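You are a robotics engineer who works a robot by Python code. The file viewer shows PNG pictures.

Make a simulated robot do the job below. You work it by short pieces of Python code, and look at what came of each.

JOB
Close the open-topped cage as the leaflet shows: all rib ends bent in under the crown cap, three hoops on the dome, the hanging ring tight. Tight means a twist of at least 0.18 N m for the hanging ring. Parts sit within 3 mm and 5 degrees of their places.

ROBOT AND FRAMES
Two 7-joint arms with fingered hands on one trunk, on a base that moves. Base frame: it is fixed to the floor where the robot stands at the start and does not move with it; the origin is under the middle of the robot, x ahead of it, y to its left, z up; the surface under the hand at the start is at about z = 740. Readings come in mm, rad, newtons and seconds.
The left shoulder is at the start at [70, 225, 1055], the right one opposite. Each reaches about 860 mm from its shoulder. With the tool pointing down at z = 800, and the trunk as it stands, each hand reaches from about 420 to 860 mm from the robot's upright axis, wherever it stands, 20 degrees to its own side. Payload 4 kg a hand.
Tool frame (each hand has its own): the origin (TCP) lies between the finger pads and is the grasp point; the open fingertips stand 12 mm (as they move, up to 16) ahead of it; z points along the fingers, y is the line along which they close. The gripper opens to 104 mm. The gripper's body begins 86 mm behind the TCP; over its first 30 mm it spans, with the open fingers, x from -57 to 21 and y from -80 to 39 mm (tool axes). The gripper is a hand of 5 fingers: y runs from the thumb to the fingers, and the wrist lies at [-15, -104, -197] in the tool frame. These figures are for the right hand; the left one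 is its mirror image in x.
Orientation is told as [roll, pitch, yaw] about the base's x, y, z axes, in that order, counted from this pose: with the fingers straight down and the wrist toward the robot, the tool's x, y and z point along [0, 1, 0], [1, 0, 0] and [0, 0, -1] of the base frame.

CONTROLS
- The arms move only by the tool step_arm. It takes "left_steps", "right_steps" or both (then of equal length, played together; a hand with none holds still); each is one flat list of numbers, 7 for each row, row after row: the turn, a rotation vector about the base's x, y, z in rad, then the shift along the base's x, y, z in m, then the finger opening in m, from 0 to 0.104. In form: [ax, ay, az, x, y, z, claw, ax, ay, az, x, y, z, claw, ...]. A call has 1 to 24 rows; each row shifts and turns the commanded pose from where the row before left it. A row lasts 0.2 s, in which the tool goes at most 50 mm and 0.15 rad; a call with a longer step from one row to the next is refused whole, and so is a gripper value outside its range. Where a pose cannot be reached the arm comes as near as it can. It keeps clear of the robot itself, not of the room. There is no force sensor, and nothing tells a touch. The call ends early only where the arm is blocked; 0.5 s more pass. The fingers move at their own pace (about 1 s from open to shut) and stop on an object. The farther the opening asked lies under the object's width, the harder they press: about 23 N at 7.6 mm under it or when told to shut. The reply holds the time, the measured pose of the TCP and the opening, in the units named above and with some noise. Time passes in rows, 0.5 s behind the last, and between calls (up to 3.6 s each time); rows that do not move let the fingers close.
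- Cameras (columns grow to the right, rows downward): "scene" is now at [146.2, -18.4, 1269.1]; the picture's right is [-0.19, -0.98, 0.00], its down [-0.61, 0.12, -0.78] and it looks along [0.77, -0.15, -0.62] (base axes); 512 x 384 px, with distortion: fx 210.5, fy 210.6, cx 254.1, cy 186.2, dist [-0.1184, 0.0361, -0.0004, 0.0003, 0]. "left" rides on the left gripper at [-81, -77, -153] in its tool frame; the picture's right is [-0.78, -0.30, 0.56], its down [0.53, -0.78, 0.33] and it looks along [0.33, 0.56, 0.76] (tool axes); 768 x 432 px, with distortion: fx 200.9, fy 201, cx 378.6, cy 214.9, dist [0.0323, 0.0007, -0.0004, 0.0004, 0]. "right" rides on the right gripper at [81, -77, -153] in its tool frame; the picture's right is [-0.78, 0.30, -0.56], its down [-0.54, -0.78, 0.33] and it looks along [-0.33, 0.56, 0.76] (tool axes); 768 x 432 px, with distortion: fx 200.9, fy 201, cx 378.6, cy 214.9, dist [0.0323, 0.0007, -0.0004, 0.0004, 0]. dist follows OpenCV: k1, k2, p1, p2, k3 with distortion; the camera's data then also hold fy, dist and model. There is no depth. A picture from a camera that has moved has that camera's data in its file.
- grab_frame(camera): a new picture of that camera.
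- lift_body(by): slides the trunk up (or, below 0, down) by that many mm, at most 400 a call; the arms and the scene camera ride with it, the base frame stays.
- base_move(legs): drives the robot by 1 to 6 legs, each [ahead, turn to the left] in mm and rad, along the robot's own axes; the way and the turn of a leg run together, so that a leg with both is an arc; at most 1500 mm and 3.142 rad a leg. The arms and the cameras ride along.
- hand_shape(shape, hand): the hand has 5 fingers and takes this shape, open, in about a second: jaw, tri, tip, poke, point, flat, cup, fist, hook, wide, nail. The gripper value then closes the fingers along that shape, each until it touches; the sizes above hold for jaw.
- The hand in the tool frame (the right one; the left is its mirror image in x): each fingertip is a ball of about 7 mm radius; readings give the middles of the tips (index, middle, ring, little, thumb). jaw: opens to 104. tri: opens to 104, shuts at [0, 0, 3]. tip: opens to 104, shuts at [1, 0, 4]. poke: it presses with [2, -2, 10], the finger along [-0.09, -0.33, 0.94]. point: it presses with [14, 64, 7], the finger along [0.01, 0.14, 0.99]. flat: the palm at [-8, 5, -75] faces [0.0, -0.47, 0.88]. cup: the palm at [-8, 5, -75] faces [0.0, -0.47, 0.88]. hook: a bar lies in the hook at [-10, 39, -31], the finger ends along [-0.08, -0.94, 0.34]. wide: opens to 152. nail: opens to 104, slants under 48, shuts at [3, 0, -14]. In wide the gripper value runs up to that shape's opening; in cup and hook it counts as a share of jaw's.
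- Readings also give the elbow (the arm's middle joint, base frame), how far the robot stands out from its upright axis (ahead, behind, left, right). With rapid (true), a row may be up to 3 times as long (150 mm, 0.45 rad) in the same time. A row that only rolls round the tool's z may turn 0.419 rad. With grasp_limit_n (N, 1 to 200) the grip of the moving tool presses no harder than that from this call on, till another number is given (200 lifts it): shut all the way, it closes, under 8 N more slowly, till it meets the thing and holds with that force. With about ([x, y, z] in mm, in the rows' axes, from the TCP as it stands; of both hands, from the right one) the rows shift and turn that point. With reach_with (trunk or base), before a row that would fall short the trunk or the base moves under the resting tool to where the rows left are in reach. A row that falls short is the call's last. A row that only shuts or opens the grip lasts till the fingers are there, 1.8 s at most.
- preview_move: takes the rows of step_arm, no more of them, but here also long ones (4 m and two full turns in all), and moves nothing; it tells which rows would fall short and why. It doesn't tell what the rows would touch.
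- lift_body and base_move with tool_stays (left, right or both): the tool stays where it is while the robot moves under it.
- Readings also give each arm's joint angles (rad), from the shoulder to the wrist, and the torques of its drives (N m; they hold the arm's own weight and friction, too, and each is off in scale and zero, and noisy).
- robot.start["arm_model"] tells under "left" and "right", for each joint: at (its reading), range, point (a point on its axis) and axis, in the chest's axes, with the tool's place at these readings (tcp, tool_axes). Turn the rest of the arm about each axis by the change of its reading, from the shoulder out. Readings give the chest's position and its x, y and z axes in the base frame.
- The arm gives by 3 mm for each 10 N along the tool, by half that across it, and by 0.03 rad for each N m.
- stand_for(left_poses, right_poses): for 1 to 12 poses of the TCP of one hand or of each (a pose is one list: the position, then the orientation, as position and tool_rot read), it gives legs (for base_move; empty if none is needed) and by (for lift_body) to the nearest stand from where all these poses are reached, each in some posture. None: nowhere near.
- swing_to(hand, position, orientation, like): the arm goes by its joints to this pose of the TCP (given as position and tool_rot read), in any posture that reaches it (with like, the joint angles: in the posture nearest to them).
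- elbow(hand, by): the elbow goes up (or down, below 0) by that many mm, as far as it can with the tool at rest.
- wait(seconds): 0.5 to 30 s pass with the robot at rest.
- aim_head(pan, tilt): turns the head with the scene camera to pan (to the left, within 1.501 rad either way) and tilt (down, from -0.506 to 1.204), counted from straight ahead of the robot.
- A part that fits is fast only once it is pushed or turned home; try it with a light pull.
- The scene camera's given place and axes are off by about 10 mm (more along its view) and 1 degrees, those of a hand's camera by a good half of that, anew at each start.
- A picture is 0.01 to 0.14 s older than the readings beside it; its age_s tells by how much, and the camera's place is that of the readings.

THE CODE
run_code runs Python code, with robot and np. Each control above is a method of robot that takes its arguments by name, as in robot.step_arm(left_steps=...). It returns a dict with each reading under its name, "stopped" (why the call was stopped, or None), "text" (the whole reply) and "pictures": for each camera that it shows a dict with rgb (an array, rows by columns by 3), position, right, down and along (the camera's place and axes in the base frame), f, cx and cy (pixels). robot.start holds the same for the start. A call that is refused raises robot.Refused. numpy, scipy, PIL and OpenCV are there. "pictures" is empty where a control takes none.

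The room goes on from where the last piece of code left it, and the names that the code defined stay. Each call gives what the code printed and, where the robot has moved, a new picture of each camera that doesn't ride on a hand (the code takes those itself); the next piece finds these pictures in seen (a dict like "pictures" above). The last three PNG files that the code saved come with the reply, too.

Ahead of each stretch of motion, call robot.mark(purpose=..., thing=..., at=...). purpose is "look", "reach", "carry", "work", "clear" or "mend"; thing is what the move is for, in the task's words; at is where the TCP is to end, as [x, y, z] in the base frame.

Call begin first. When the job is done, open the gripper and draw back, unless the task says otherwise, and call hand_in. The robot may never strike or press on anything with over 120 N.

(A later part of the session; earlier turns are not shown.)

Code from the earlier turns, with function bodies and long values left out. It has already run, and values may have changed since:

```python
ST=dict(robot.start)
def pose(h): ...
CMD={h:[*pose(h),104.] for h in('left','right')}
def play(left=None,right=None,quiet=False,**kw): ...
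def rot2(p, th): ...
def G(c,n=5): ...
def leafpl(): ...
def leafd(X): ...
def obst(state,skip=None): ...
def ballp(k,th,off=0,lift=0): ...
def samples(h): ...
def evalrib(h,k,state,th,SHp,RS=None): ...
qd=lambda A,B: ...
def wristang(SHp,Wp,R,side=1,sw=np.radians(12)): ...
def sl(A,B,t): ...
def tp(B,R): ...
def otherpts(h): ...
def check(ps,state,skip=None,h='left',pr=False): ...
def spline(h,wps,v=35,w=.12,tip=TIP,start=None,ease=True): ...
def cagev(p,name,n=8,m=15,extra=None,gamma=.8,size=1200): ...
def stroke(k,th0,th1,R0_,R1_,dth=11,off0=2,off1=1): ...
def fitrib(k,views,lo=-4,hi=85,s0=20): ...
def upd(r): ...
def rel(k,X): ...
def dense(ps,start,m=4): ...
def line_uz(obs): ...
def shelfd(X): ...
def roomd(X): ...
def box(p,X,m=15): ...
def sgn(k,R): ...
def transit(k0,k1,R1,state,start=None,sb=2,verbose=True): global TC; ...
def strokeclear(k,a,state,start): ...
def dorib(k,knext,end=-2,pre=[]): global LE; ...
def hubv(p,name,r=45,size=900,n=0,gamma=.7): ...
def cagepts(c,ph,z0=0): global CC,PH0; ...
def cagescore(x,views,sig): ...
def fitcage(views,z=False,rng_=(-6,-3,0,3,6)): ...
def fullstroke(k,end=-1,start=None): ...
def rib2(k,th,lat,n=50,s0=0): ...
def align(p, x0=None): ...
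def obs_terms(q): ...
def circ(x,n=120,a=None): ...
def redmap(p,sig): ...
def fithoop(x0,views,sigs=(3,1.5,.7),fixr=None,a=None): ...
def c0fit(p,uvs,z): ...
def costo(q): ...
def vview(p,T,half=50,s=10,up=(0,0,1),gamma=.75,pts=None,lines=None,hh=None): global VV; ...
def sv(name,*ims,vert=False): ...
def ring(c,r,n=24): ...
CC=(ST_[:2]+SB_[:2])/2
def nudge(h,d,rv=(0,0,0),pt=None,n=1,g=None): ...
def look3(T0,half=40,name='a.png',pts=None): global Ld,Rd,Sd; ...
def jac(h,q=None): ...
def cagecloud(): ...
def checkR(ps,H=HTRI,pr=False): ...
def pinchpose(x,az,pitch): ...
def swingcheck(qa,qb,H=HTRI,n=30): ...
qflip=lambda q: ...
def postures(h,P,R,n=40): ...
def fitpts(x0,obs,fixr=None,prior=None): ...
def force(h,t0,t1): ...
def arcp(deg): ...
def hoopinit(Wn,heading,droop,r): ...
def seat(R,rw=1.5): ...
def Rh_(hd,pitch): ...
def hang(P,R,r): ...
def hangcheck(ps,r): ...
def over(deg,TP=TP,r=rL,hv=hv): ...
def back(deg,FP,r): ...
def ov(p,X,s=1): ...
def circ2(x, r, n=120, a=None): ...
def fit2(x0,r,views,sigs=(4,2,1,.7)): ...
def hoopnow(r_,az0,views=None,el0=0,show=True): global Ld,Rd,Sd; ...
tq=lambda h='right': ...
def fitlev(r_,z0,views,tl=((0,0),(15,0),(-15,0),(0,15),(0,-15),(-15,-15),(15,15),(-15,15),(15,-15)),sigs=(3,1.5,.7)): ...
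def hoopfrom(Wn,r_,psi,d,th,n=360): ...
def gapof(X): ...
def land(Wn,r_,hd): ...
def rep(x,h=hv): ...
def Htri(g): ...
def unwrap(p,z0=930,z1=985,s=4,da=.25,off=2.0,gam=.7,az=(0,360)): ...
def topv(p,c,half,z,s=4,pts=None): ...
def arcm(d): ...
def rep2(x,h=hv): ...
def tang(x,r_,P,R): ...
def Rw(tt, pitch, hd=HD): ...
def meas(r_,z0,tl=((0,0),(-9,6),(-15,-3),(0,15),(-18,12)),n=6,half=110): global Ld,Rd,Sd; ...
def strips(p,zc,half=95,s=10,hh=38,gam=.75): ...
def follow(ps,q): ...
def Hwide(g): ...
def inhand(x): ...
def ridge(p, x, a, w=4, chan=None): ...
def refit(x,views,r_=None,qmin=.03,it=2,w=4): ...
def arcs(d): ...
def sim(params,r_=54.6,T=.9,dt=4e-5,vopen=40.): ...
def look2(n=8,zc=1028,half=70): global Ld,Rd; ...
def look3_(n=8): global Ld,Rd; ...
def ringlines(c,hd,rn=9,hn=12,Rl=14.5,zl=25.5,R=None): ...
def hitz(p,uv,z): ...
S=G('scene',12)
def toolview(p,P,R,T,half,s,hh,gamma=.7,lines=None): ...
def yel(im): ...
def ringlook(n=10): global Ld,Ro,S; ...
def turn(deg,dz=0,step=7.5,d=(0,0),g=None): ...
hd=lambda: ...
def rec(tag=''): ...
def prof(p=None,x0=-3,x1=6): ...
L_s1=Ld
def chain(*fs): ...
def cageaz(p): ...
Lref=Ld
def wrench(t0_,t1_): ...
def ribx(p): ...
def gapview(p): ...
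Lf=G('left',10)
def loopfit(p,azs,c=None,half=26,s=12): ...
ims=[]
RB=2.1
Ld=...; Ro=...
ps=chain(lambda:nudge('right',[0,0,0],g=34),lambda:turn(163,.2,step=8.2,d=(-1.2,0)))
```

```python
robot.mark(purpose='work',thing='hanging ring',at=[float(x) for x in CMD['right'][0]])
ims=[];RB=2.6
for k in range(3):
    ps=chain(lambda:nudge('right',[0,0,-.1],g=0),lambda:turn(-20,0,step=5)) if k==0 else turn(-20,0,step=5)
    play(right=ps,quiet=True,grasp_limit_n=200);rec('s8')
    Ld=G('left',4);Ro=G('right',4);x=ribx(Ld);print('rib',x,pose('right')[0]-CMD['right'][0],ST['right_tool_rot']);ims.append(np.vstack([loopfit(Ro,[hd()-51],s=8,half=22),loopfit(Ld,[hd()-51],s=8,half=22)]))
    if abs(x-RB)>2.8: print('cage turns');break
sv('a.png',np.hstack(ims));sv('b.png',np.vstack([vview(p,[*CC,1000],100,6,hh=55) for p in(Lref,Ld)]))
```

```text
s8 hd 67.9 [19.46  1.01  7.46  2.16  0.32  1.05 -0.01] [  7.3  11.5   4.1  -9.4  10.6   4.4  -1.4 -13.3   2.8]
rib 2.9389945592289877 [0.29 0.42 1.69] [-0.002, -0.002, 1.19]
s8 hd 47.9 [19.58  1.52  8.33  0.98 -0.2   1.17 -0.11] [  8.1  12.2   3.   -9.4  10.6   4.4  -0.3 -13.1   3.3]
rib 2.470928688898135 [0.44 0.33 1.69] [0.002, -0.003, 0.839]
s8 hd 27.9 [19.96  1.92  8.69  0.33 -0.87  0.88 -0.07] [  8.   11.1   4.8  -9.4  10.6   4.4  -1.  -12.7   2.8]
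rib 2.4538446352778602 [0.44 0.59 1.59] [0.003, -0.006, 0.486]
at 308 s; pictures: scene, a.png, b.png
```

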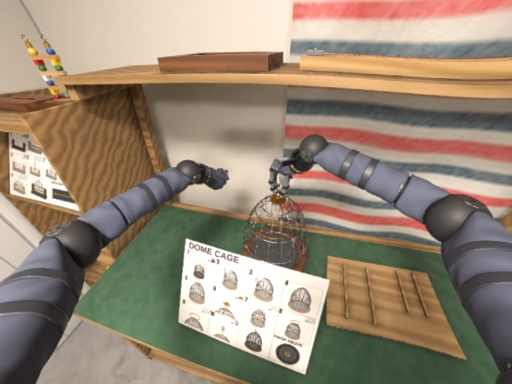

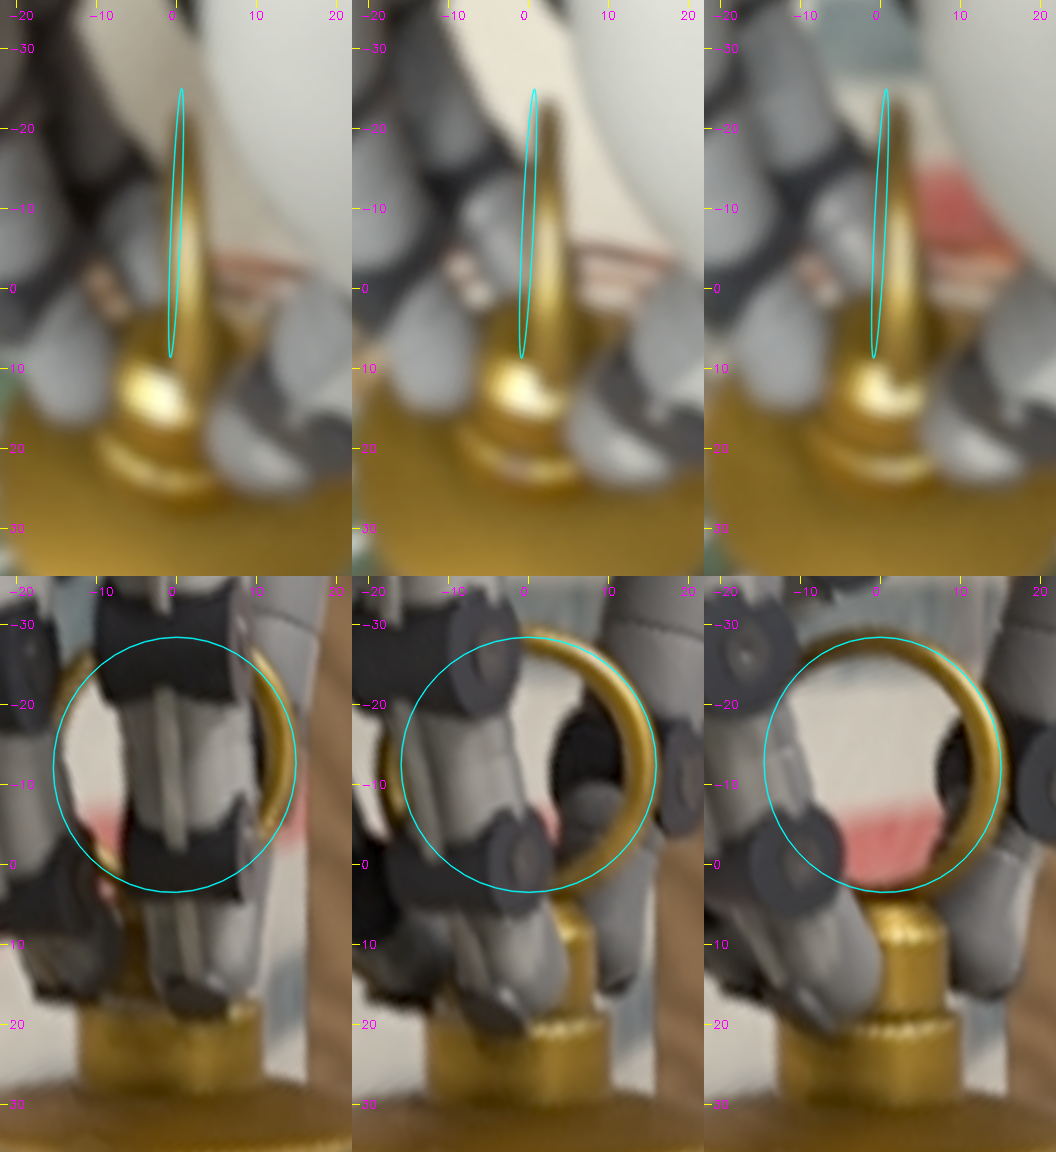

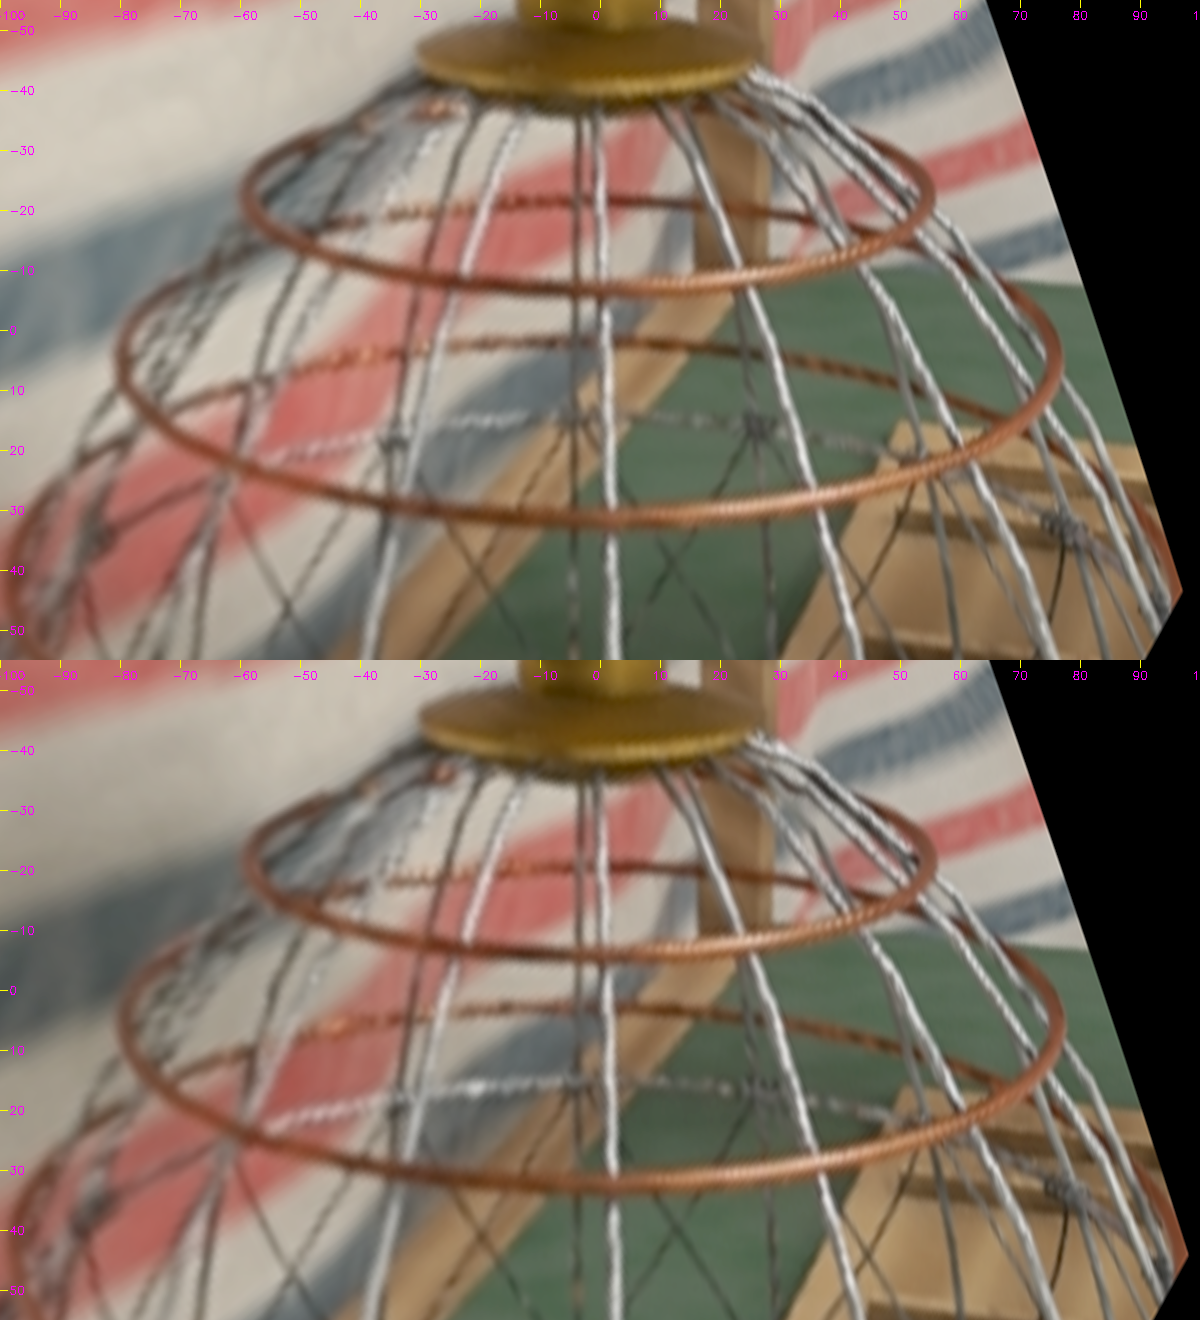

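```python
ims=[]
for k in range(4):
    play(right=turn(-25.7,-.05,step=6.5),quiet=True);rec('s8')
    Ld=G('left',4);Ro=G('right',4);x=ribx(Ld);print('rib',x,pose('right')[0]-CMD['right'][0],ST['right_tool_rot']);ims.append(np.vstack([loopfit(Ro,[hd()-51],s=8,half=22),loopfit(Ld,[hd()-51],s=8,half=22)]))
    if abs(x-RB)>2.8: print('cage turns');break
sv('a.png',np.hstack(ims));sv('b.png',np.vstack([vview(p,[*CC,1000],100,6,hh=55) for p in(Lref,Ld)]))
```

```text
s8 hd 2.2 [19.45  1.75  8.26 -0.69 -1.41  0.17 -0.06] [  8.   11.1   4.8  -9.4  10.6   4.4  -0.8 -14.7   3. ]
rib 2.401763087916368 [0.1  1.08 1.44] [0.003, -0.003, 0.038]
s8 hd -23.5 [19.91  1.57  7.89 -0.76 -1.66 -0.12  0.05] [  8.   11.1   4.8  -9.4  10.6   4.4  -0.8 -14.7   3. ]
rib 2.3843307186737555 [0.56 1.06 1.39] [0.003, 0.001, -0.407]
s8 hd -49.2 [19.15  1.61  6.21  0.   -1.3  -0.64 -0.02] [  8.   11.1   4.8  -9.4  10.6   4.4  -0.8 -14.7   3. ]
rib 2.8993483026386495 [ 1.53 -0.22  0.54] [0.005, -0.002, -0.854]
s8 hd -74.9 [19.63  0.99  3.52  0.13 -0.98 -1.02  0.  ] [  8.   11.1   4.8  -9.4  10.6   4.4  -0.8 -14.7   3. ]
rib 2.898596182534521 [ 1.63 -0.53  0.49] [0.002, -0.002, -1.304]
at 313 s; pictures: scene, a.png, b.png
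```

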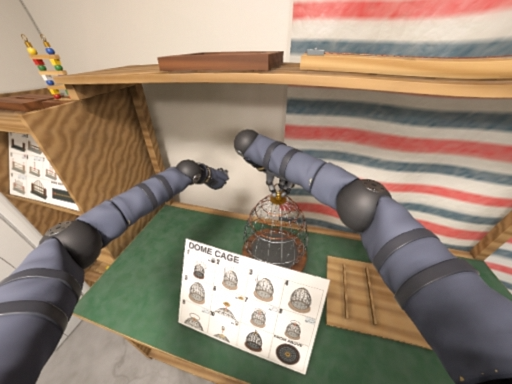

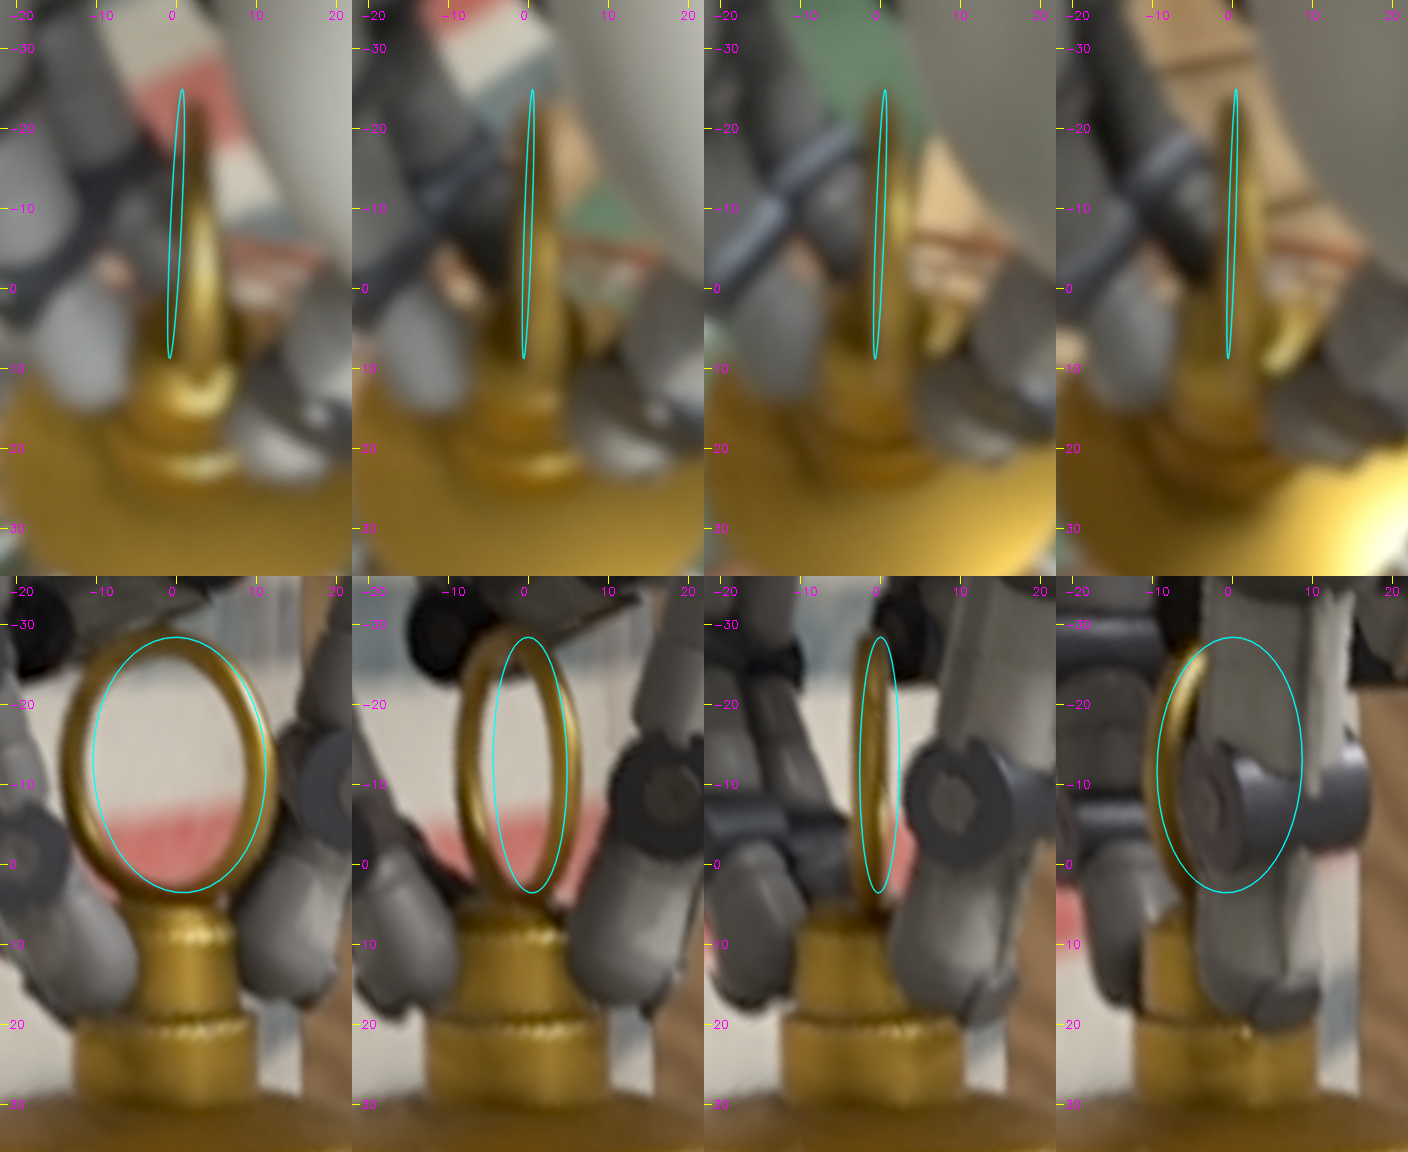

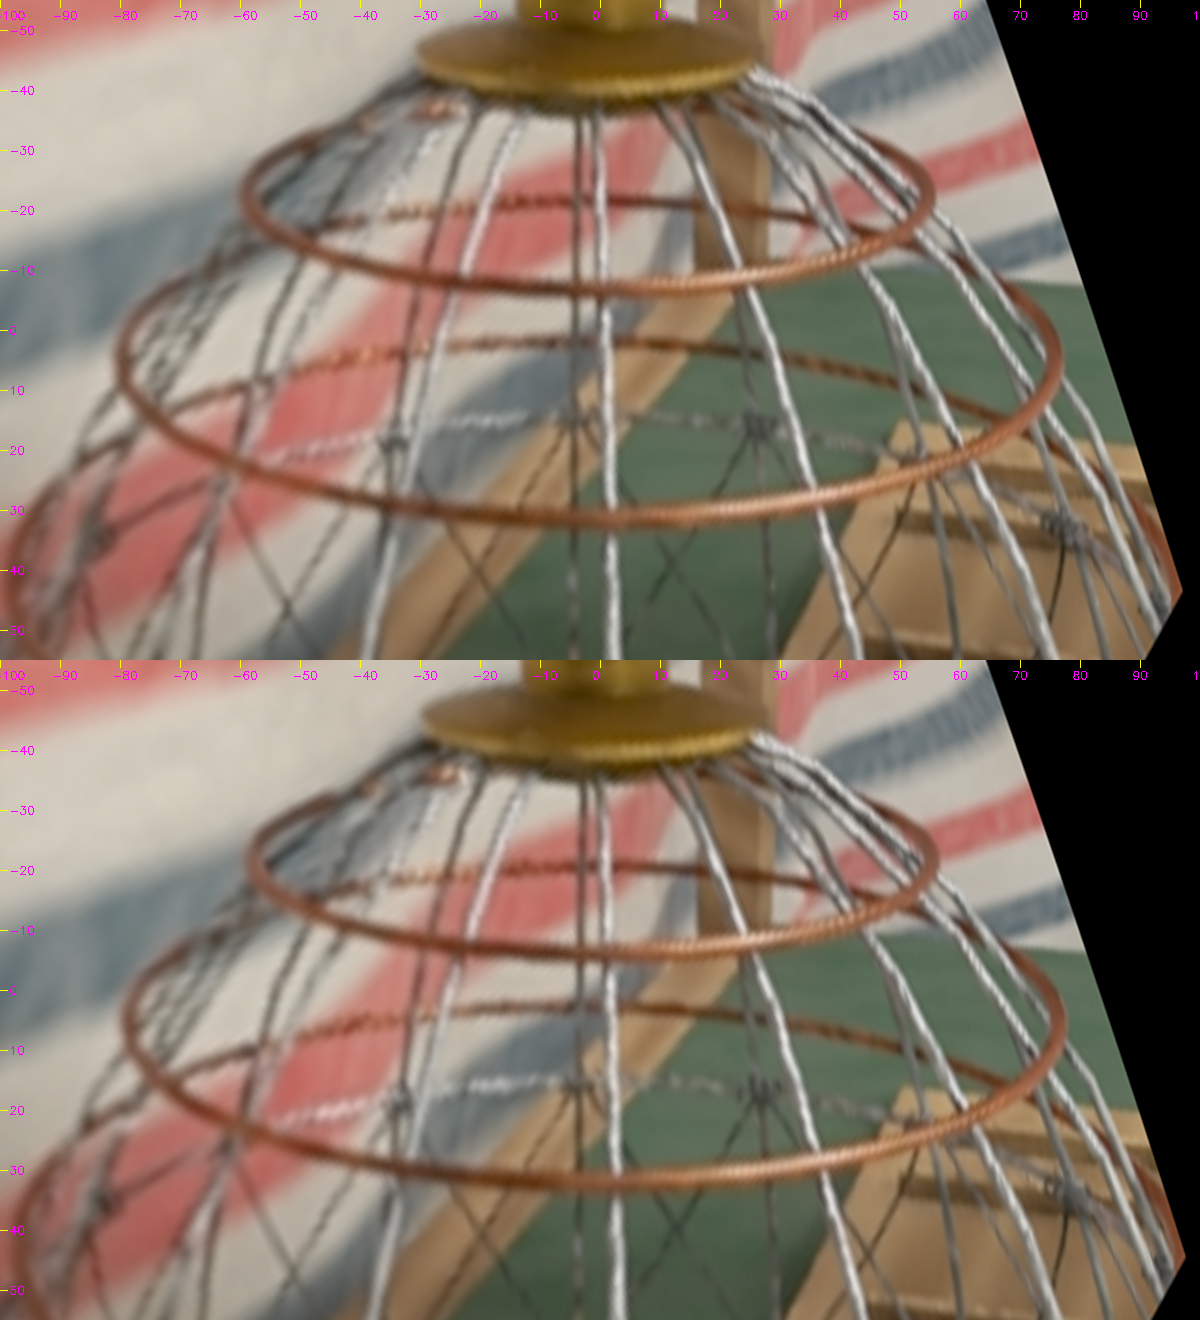

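```python
robot.mark(purpose='reach',thing='hanging ring',at=[float(x) for x in CMD['right'][0]+[0,0,.3]])
ps=chain(lambda:nudge('right',[0,0,0],g=34),lambda:turn(79,.3,step=8.2,d=(0,0)))
play(right=ps);rec('free')
Lg2=G('left',12)
Lg2s=dict(Lf);Lg2s['rgb']=Lg2['rgb']
sv('a.png',np.hstack([vview(p,np.r_[CC,1068.],32,12,hh=50,gamma=.7) for p in(Lf,Lg2s)]))
sv('b.png',np.vstack([vview(p,np.r_[CC,1030.],70,10,hh=35,gamma=.7) for p in(Lf,Lg2s)]))
```

```text
right [ 970.3  170.7 1075.2] [ 0.   -0.    0.08] g 35.0 err [ 1.   -0.81  2.89] [ 0. -3.  5.] q [ 1.52  0.47 -1.46  1.38  1.02 -1.22  0.89]
free hd 4.1 [17.14 -0.25  7.61  0.66 -0.65  0.6  -0.07] [  8.5  25.    3.4  -9.   23.5   4.2   0.8 -26.1   3.3]
at 316 s; pictures: scene, a.png, b.png
```

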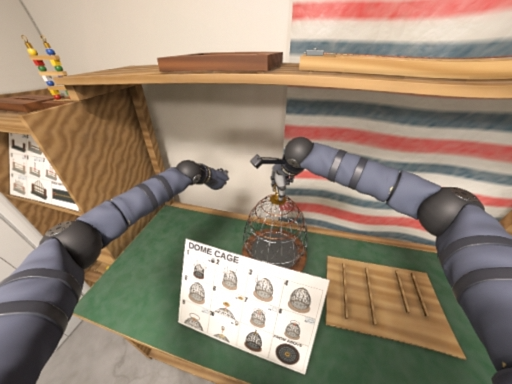

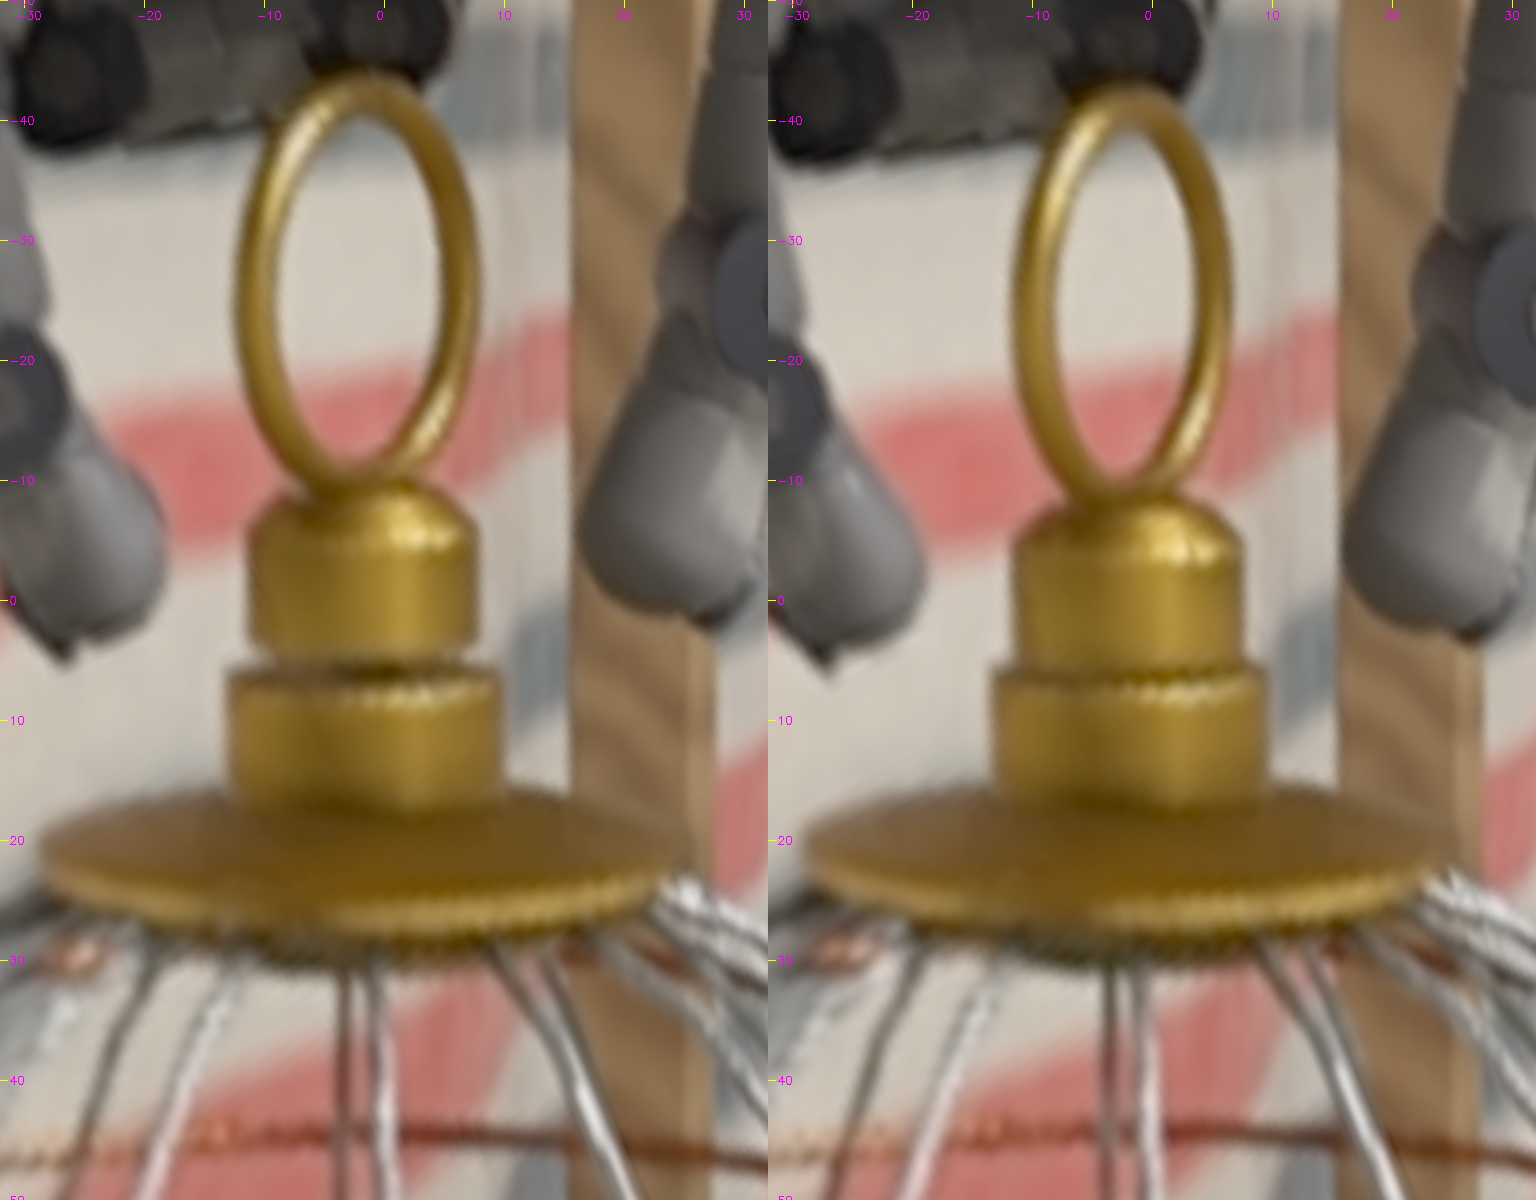

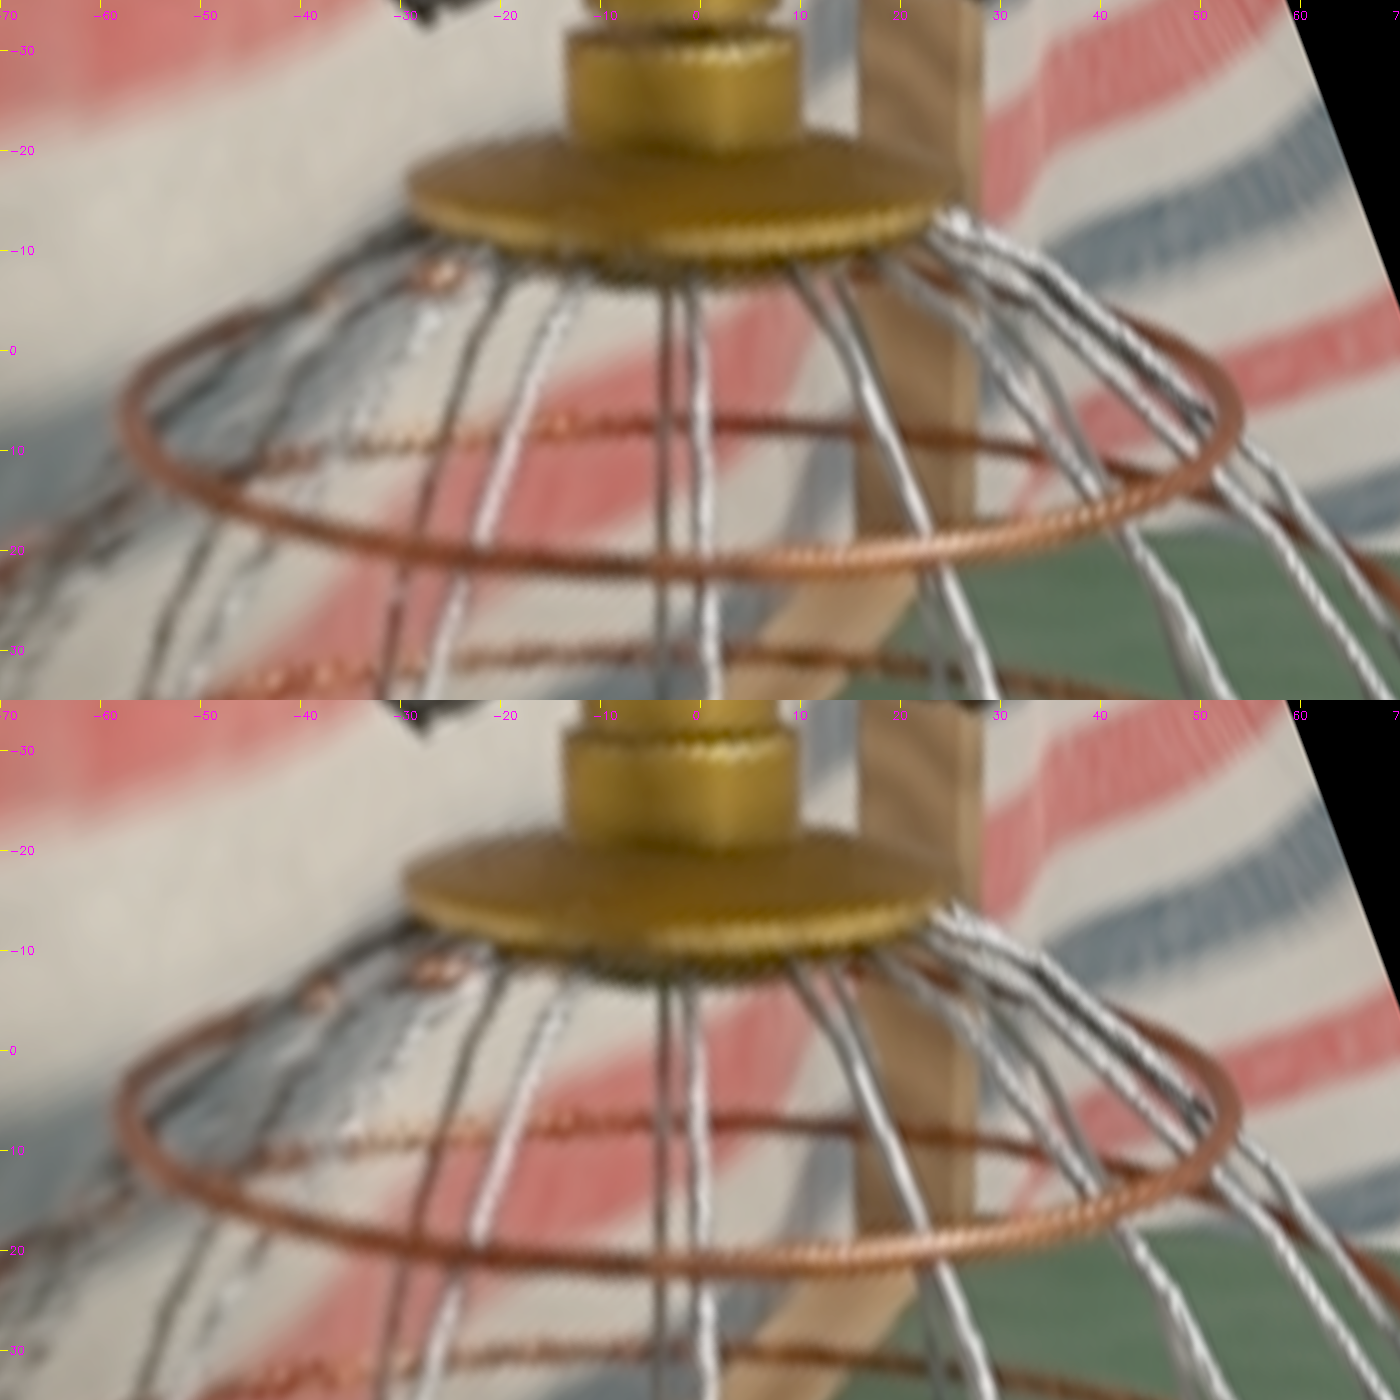

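```python
robot.mark(purpose='work',thing='hanging ring',at=[float(x) for x in CMD['right'][0]])
ims=[];RB=2.6
for k in range(3):
    ps=chain(lambda:nudge('right',[0,0,-.5],g=22),lambda:nudge('right',[0,0,0],g=0),lambda:turn(-26.3,0,step=6.6)) if k==0 else turn(-26.3,-.05,step=6.6)
    play(right=ps,quiet=True);rec('s9')
    Ld=G('left',4);Ro=G('right',4);x=ribx(Ld);print('rib',x,pose('right')[0]-CMD['right'][0],ST['right_tool_rot']);ims.append(np.vstack([loopfit(Ro,[hd()+56],s=8,half=22),loopfit(Ld,[hd()+56],s=8,half=22)]))
    if abs(x-RB)>2.8: print('cage turns');break
sv('a.png',np.hstack(ims))
```

```text
s9 hd -22.2 [18.79  0.02  7.98  0.21 -1.22  0.62  0.1 ] [  8.9  12.6   3.   -9.1  11.8   2.6  -0.6 -12.7   1.7]
rib 3.9658667129421694 [ 0.16 -0.53  1.79] [0.0, -0.003, -0.384]
s9 hd -48.5 [20.06 -0.57  6.98 -0.01 -1.63  0.63  0.27] [  8.9  12.6   3.   -8.9  11.1   2.8  -0.6 -12.7   1.7]
rib 2.503777282646748 [-0.37 -0.22  1.94] [-0.003, -0.004, -0.837]
s9 hd -74.8 [20.4   0.35  4.54  0.47 -1.67  0.29  0.26] [  8.9  12.6   3.   -9.3  10.6   1.7   0.4 -13.    2.3]
rib 2.490017084672775 [-1.07  0.97  1.19] [-0.003, -0.005, -1.299]
at 321 s; pictures: scene, a.png
```

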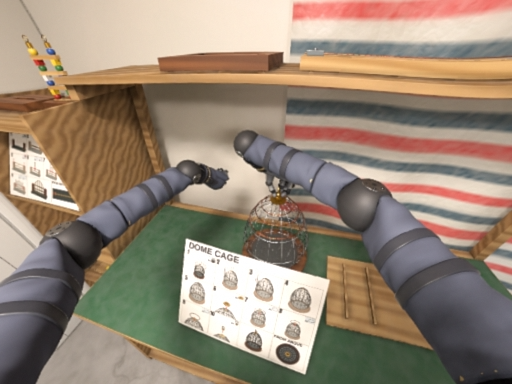

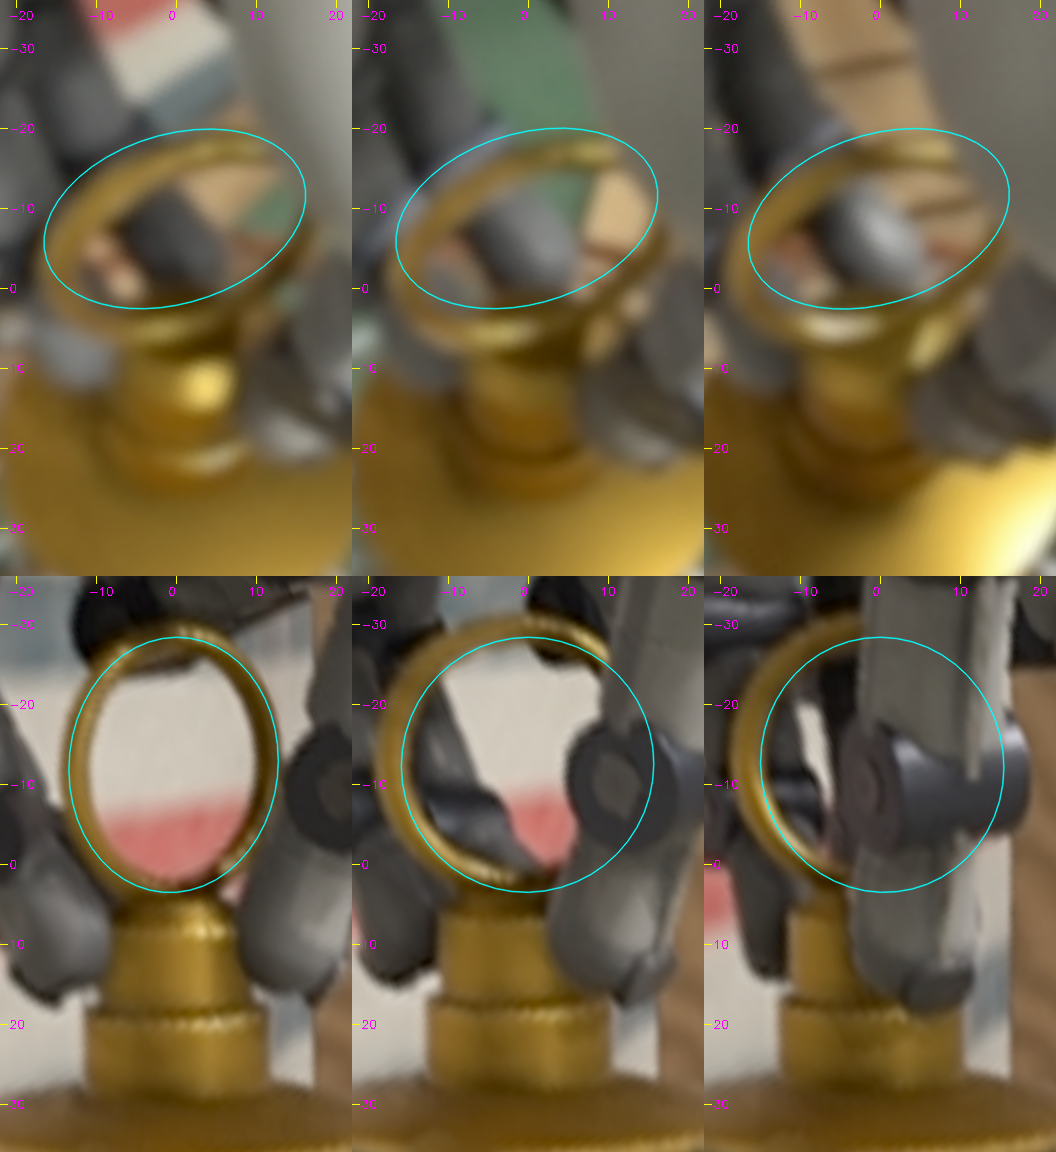

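```python
robot.mark(purpose='reach',thing='hanging ring',at=[float(x) for x in CMD['right'][0]+[0,0,.3]])
ps=chain(lambda:nudge('right',[0,0,0],g=34),lambda:turn(160,.3,step=8.2,d=(0,0)))
play(right=ps);rec('free')
Ld=G('left',4);Ro=G('right',4);ims=[np.vstack([loopfit(Ro,[hd()+80],s=8,half=22),loopfit(Ld,[hd()+80],s=8,half=22)])]
robot.mark(purpose='work',thing='hanging ring',at=[float(x) for x in CMD['right'][0]])
for k in range(3):
    ps=chain(lambda:nudge('right',[0,0,-.3],g=0),lambda:turn(-22,0,step=5.5)) if k==0 else turn(-22,0,step=5.5)
    play(right=ps,quiet=True);rec('s10')
    Ld=G('left',4);Ro=G('right',4);x=ribx(Ld);print('rib',x,pose('right')[0]-CMD['right'][0],ST['right_tool_rot']);ims.append(np.vstack([loopfit(Ro,[hd()+80],s=8,half=22),loopfit(Ld,[hd()+80],s=8,half=22)]))
    if abs(x-RB)>2.8: print('cage turns');break
sv('a.png',np.hstack(ims));sv('b.png',np.vstack([vview(p,[*CC,1000],100,6,hh=55) for p in(Lref,Ld)]))
```

```text
right [ 970.7  171.  1074.7] [-0.   -0.01  1.49] g 33.5 err [ 0.94 -0.04  2.69] [ 5. -2.  5.] q [ 1.48  0.25 -1.2   0.64  1.83 -1.44 -1.17]
free hd 85.2 [19.28 -0.08  4.64  3.12  0.65  0.46 -0.05] [  9.4  23.9   3.7  -7.9  23.9   2.7   0.3 -25.6   3.1]
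s10 hd 63.2 [19.05  0.98  6.8   1.39  0.19  0.93 -0.1 ] [  9.1  11.7   4.4  -8.9  12.5   2.7  -0.3 -13.6   3.3]
rib 1.7894113912065144 [ 2.23 -0.4   1.49] [0.004, -0.002, 1.11]
s10 hd 41.2 [17.93  0.62  8.13  0.89 -0.16  1.24 -0.13] [  8.8  11.8   3.5  -9.4  11.8   2.8   0.7 -12.9   1.4]
rib 1.9562845904038788 [ 0.98 -1.11  1.99] [0.0, -0.002, 0.722]
s10 hd 19.2 [19.78  1.02  8.36 -1.22 -1.26  0.96  0.03] [  8.3  11.1   4.7 -10.2  10.8   3.2   1.3 -14.8   3. ]
rib 1.7970923802889518 [ 0.07 -0.88  1.59] [0.001, -0.002, 0.341]
at 332 s; pictures: scene, a.png, b.png
```

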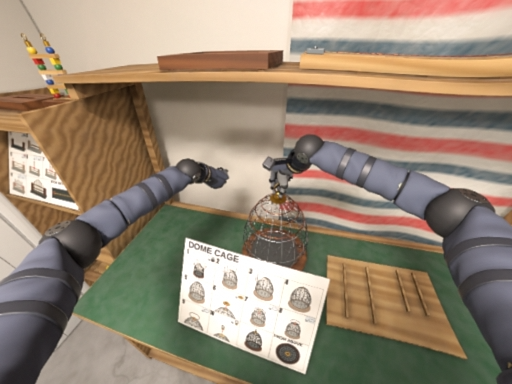

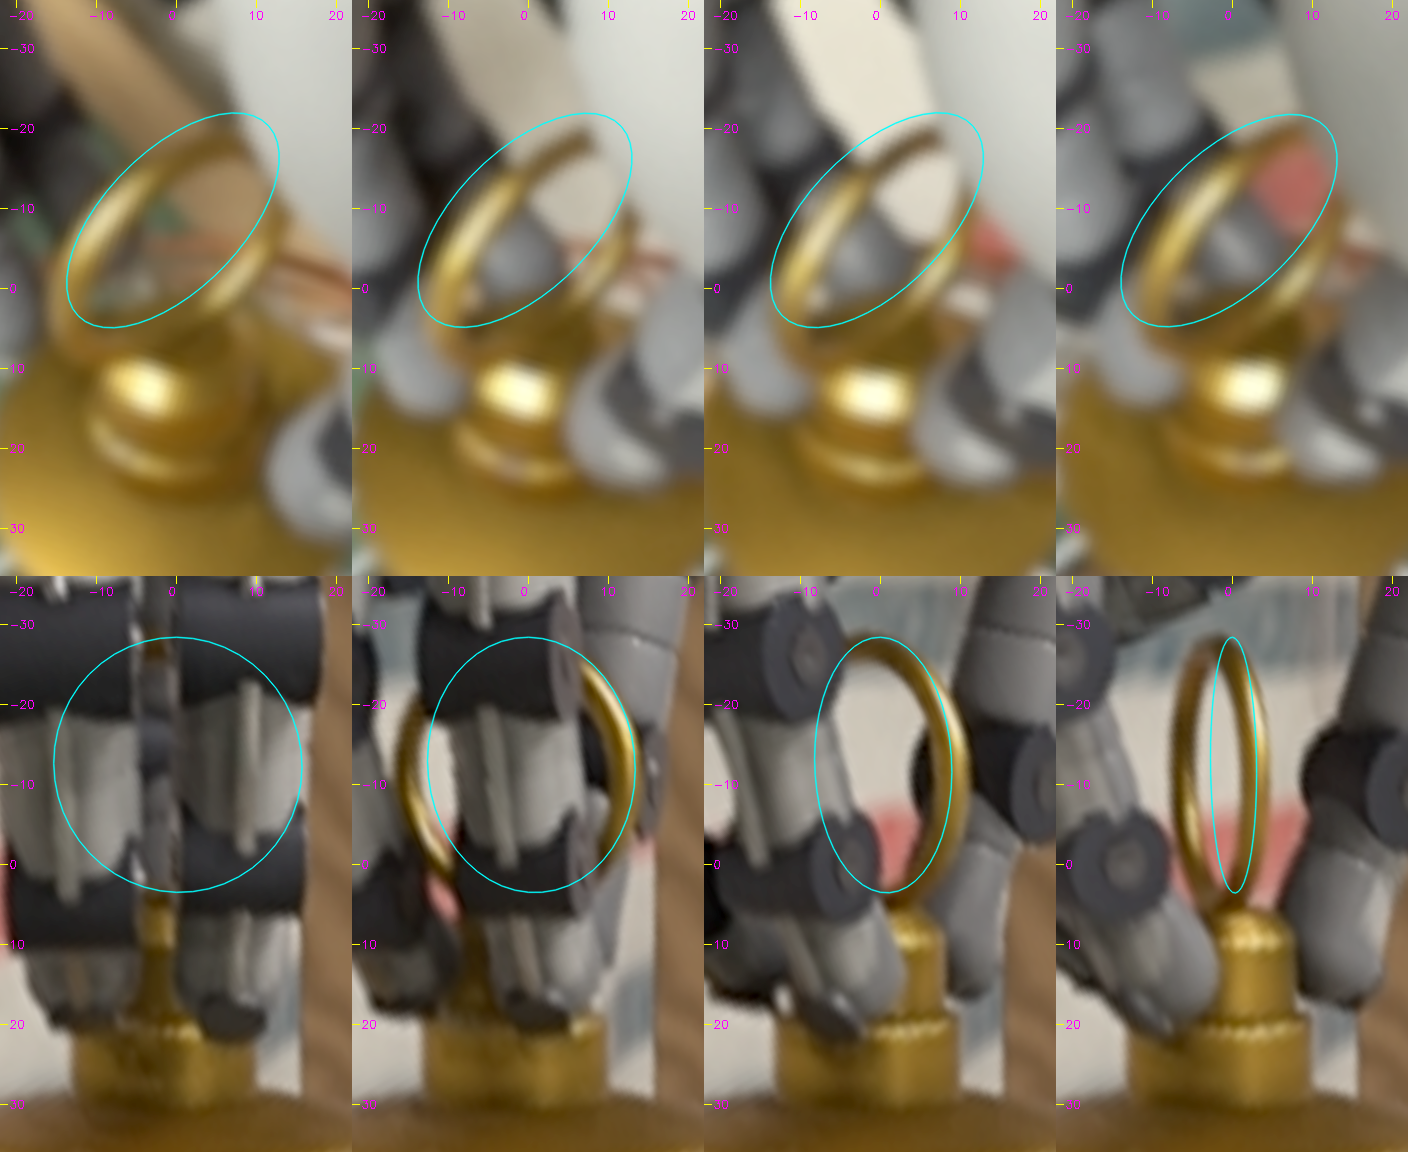

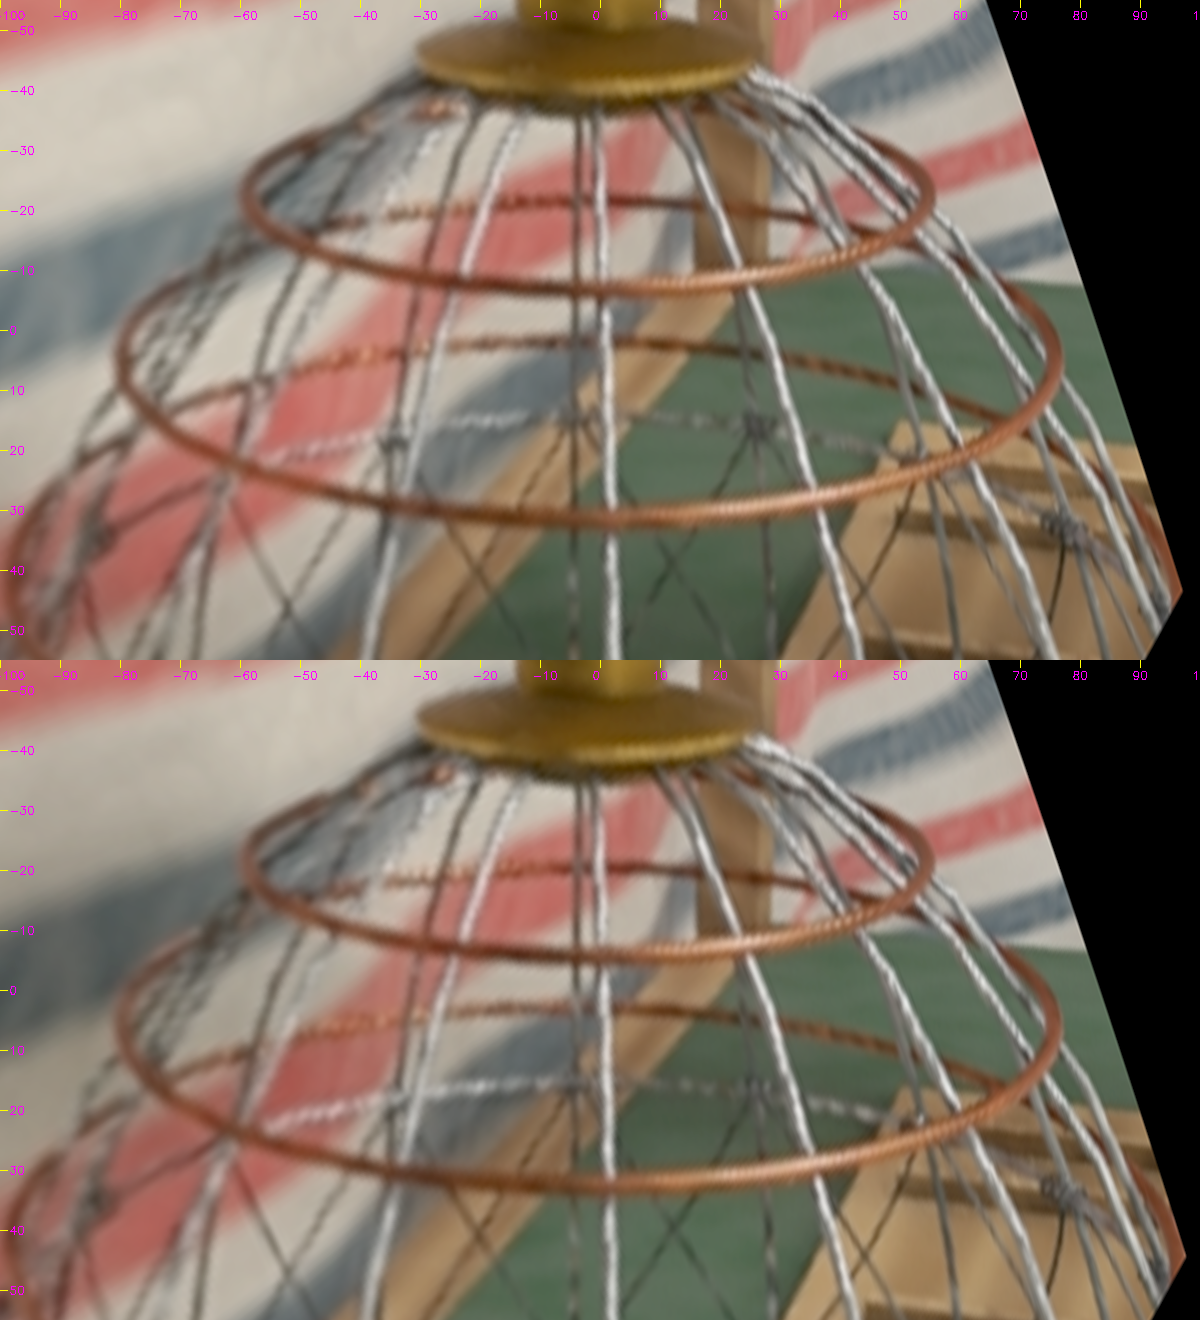

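```python
Lh2=G('left',12)
ims=[]
for p in (L_s1,Lf,Lg2,Lh2):
    q=dict(Lf);q['rgb']=p['rgb'];ims.append(vview(q,np.r_[CC,1074.]+[1.7,0,0],14,14,hh=42,gamma=.7))
im=np.hstack(ims)
for y in range(0,im.shape[0],70): im[y,::6]=(0,255,255)
sv('a.png',im)
import matplotlib;matplotlib.use('Agg');import matplotlib.pyplot as plt
fig,ax=plt.subplots(3,1,figsize=(14,10))
for i,m in enumerate(ims):
    f=m.astype(float);y=(np.arange(m.shape[0])+.5)/14-42
    ax[0].plot(y,f[:,14*13:14*15,2].mean(1),label=str(i));ax[1].plot(y,f[:,14*16:14*19,0].mean(1));ax[2].plot(y,f[:,14*16:14*19,0].mean(1))
ax[0].set_xlim(-42,-28);ax[1].set_xlim(-6,20);ax[2].set_xlim(18,42);ax[0].legend();[a.grid() for a in ax];plt.savefig('b.png',dpi=80);plt.close()
```

```text
Traceback (most recent call last):
  File "code208", line 8, in <module>
    import matplotlib;matplotlib.use('Agg');import matplotlib.pyplot as plt
    ^^^^^^^^^^^^^^^^^
ModuleNotFoundError: No module named 'matplotlib'
at 332 s; pictures: a.png
```

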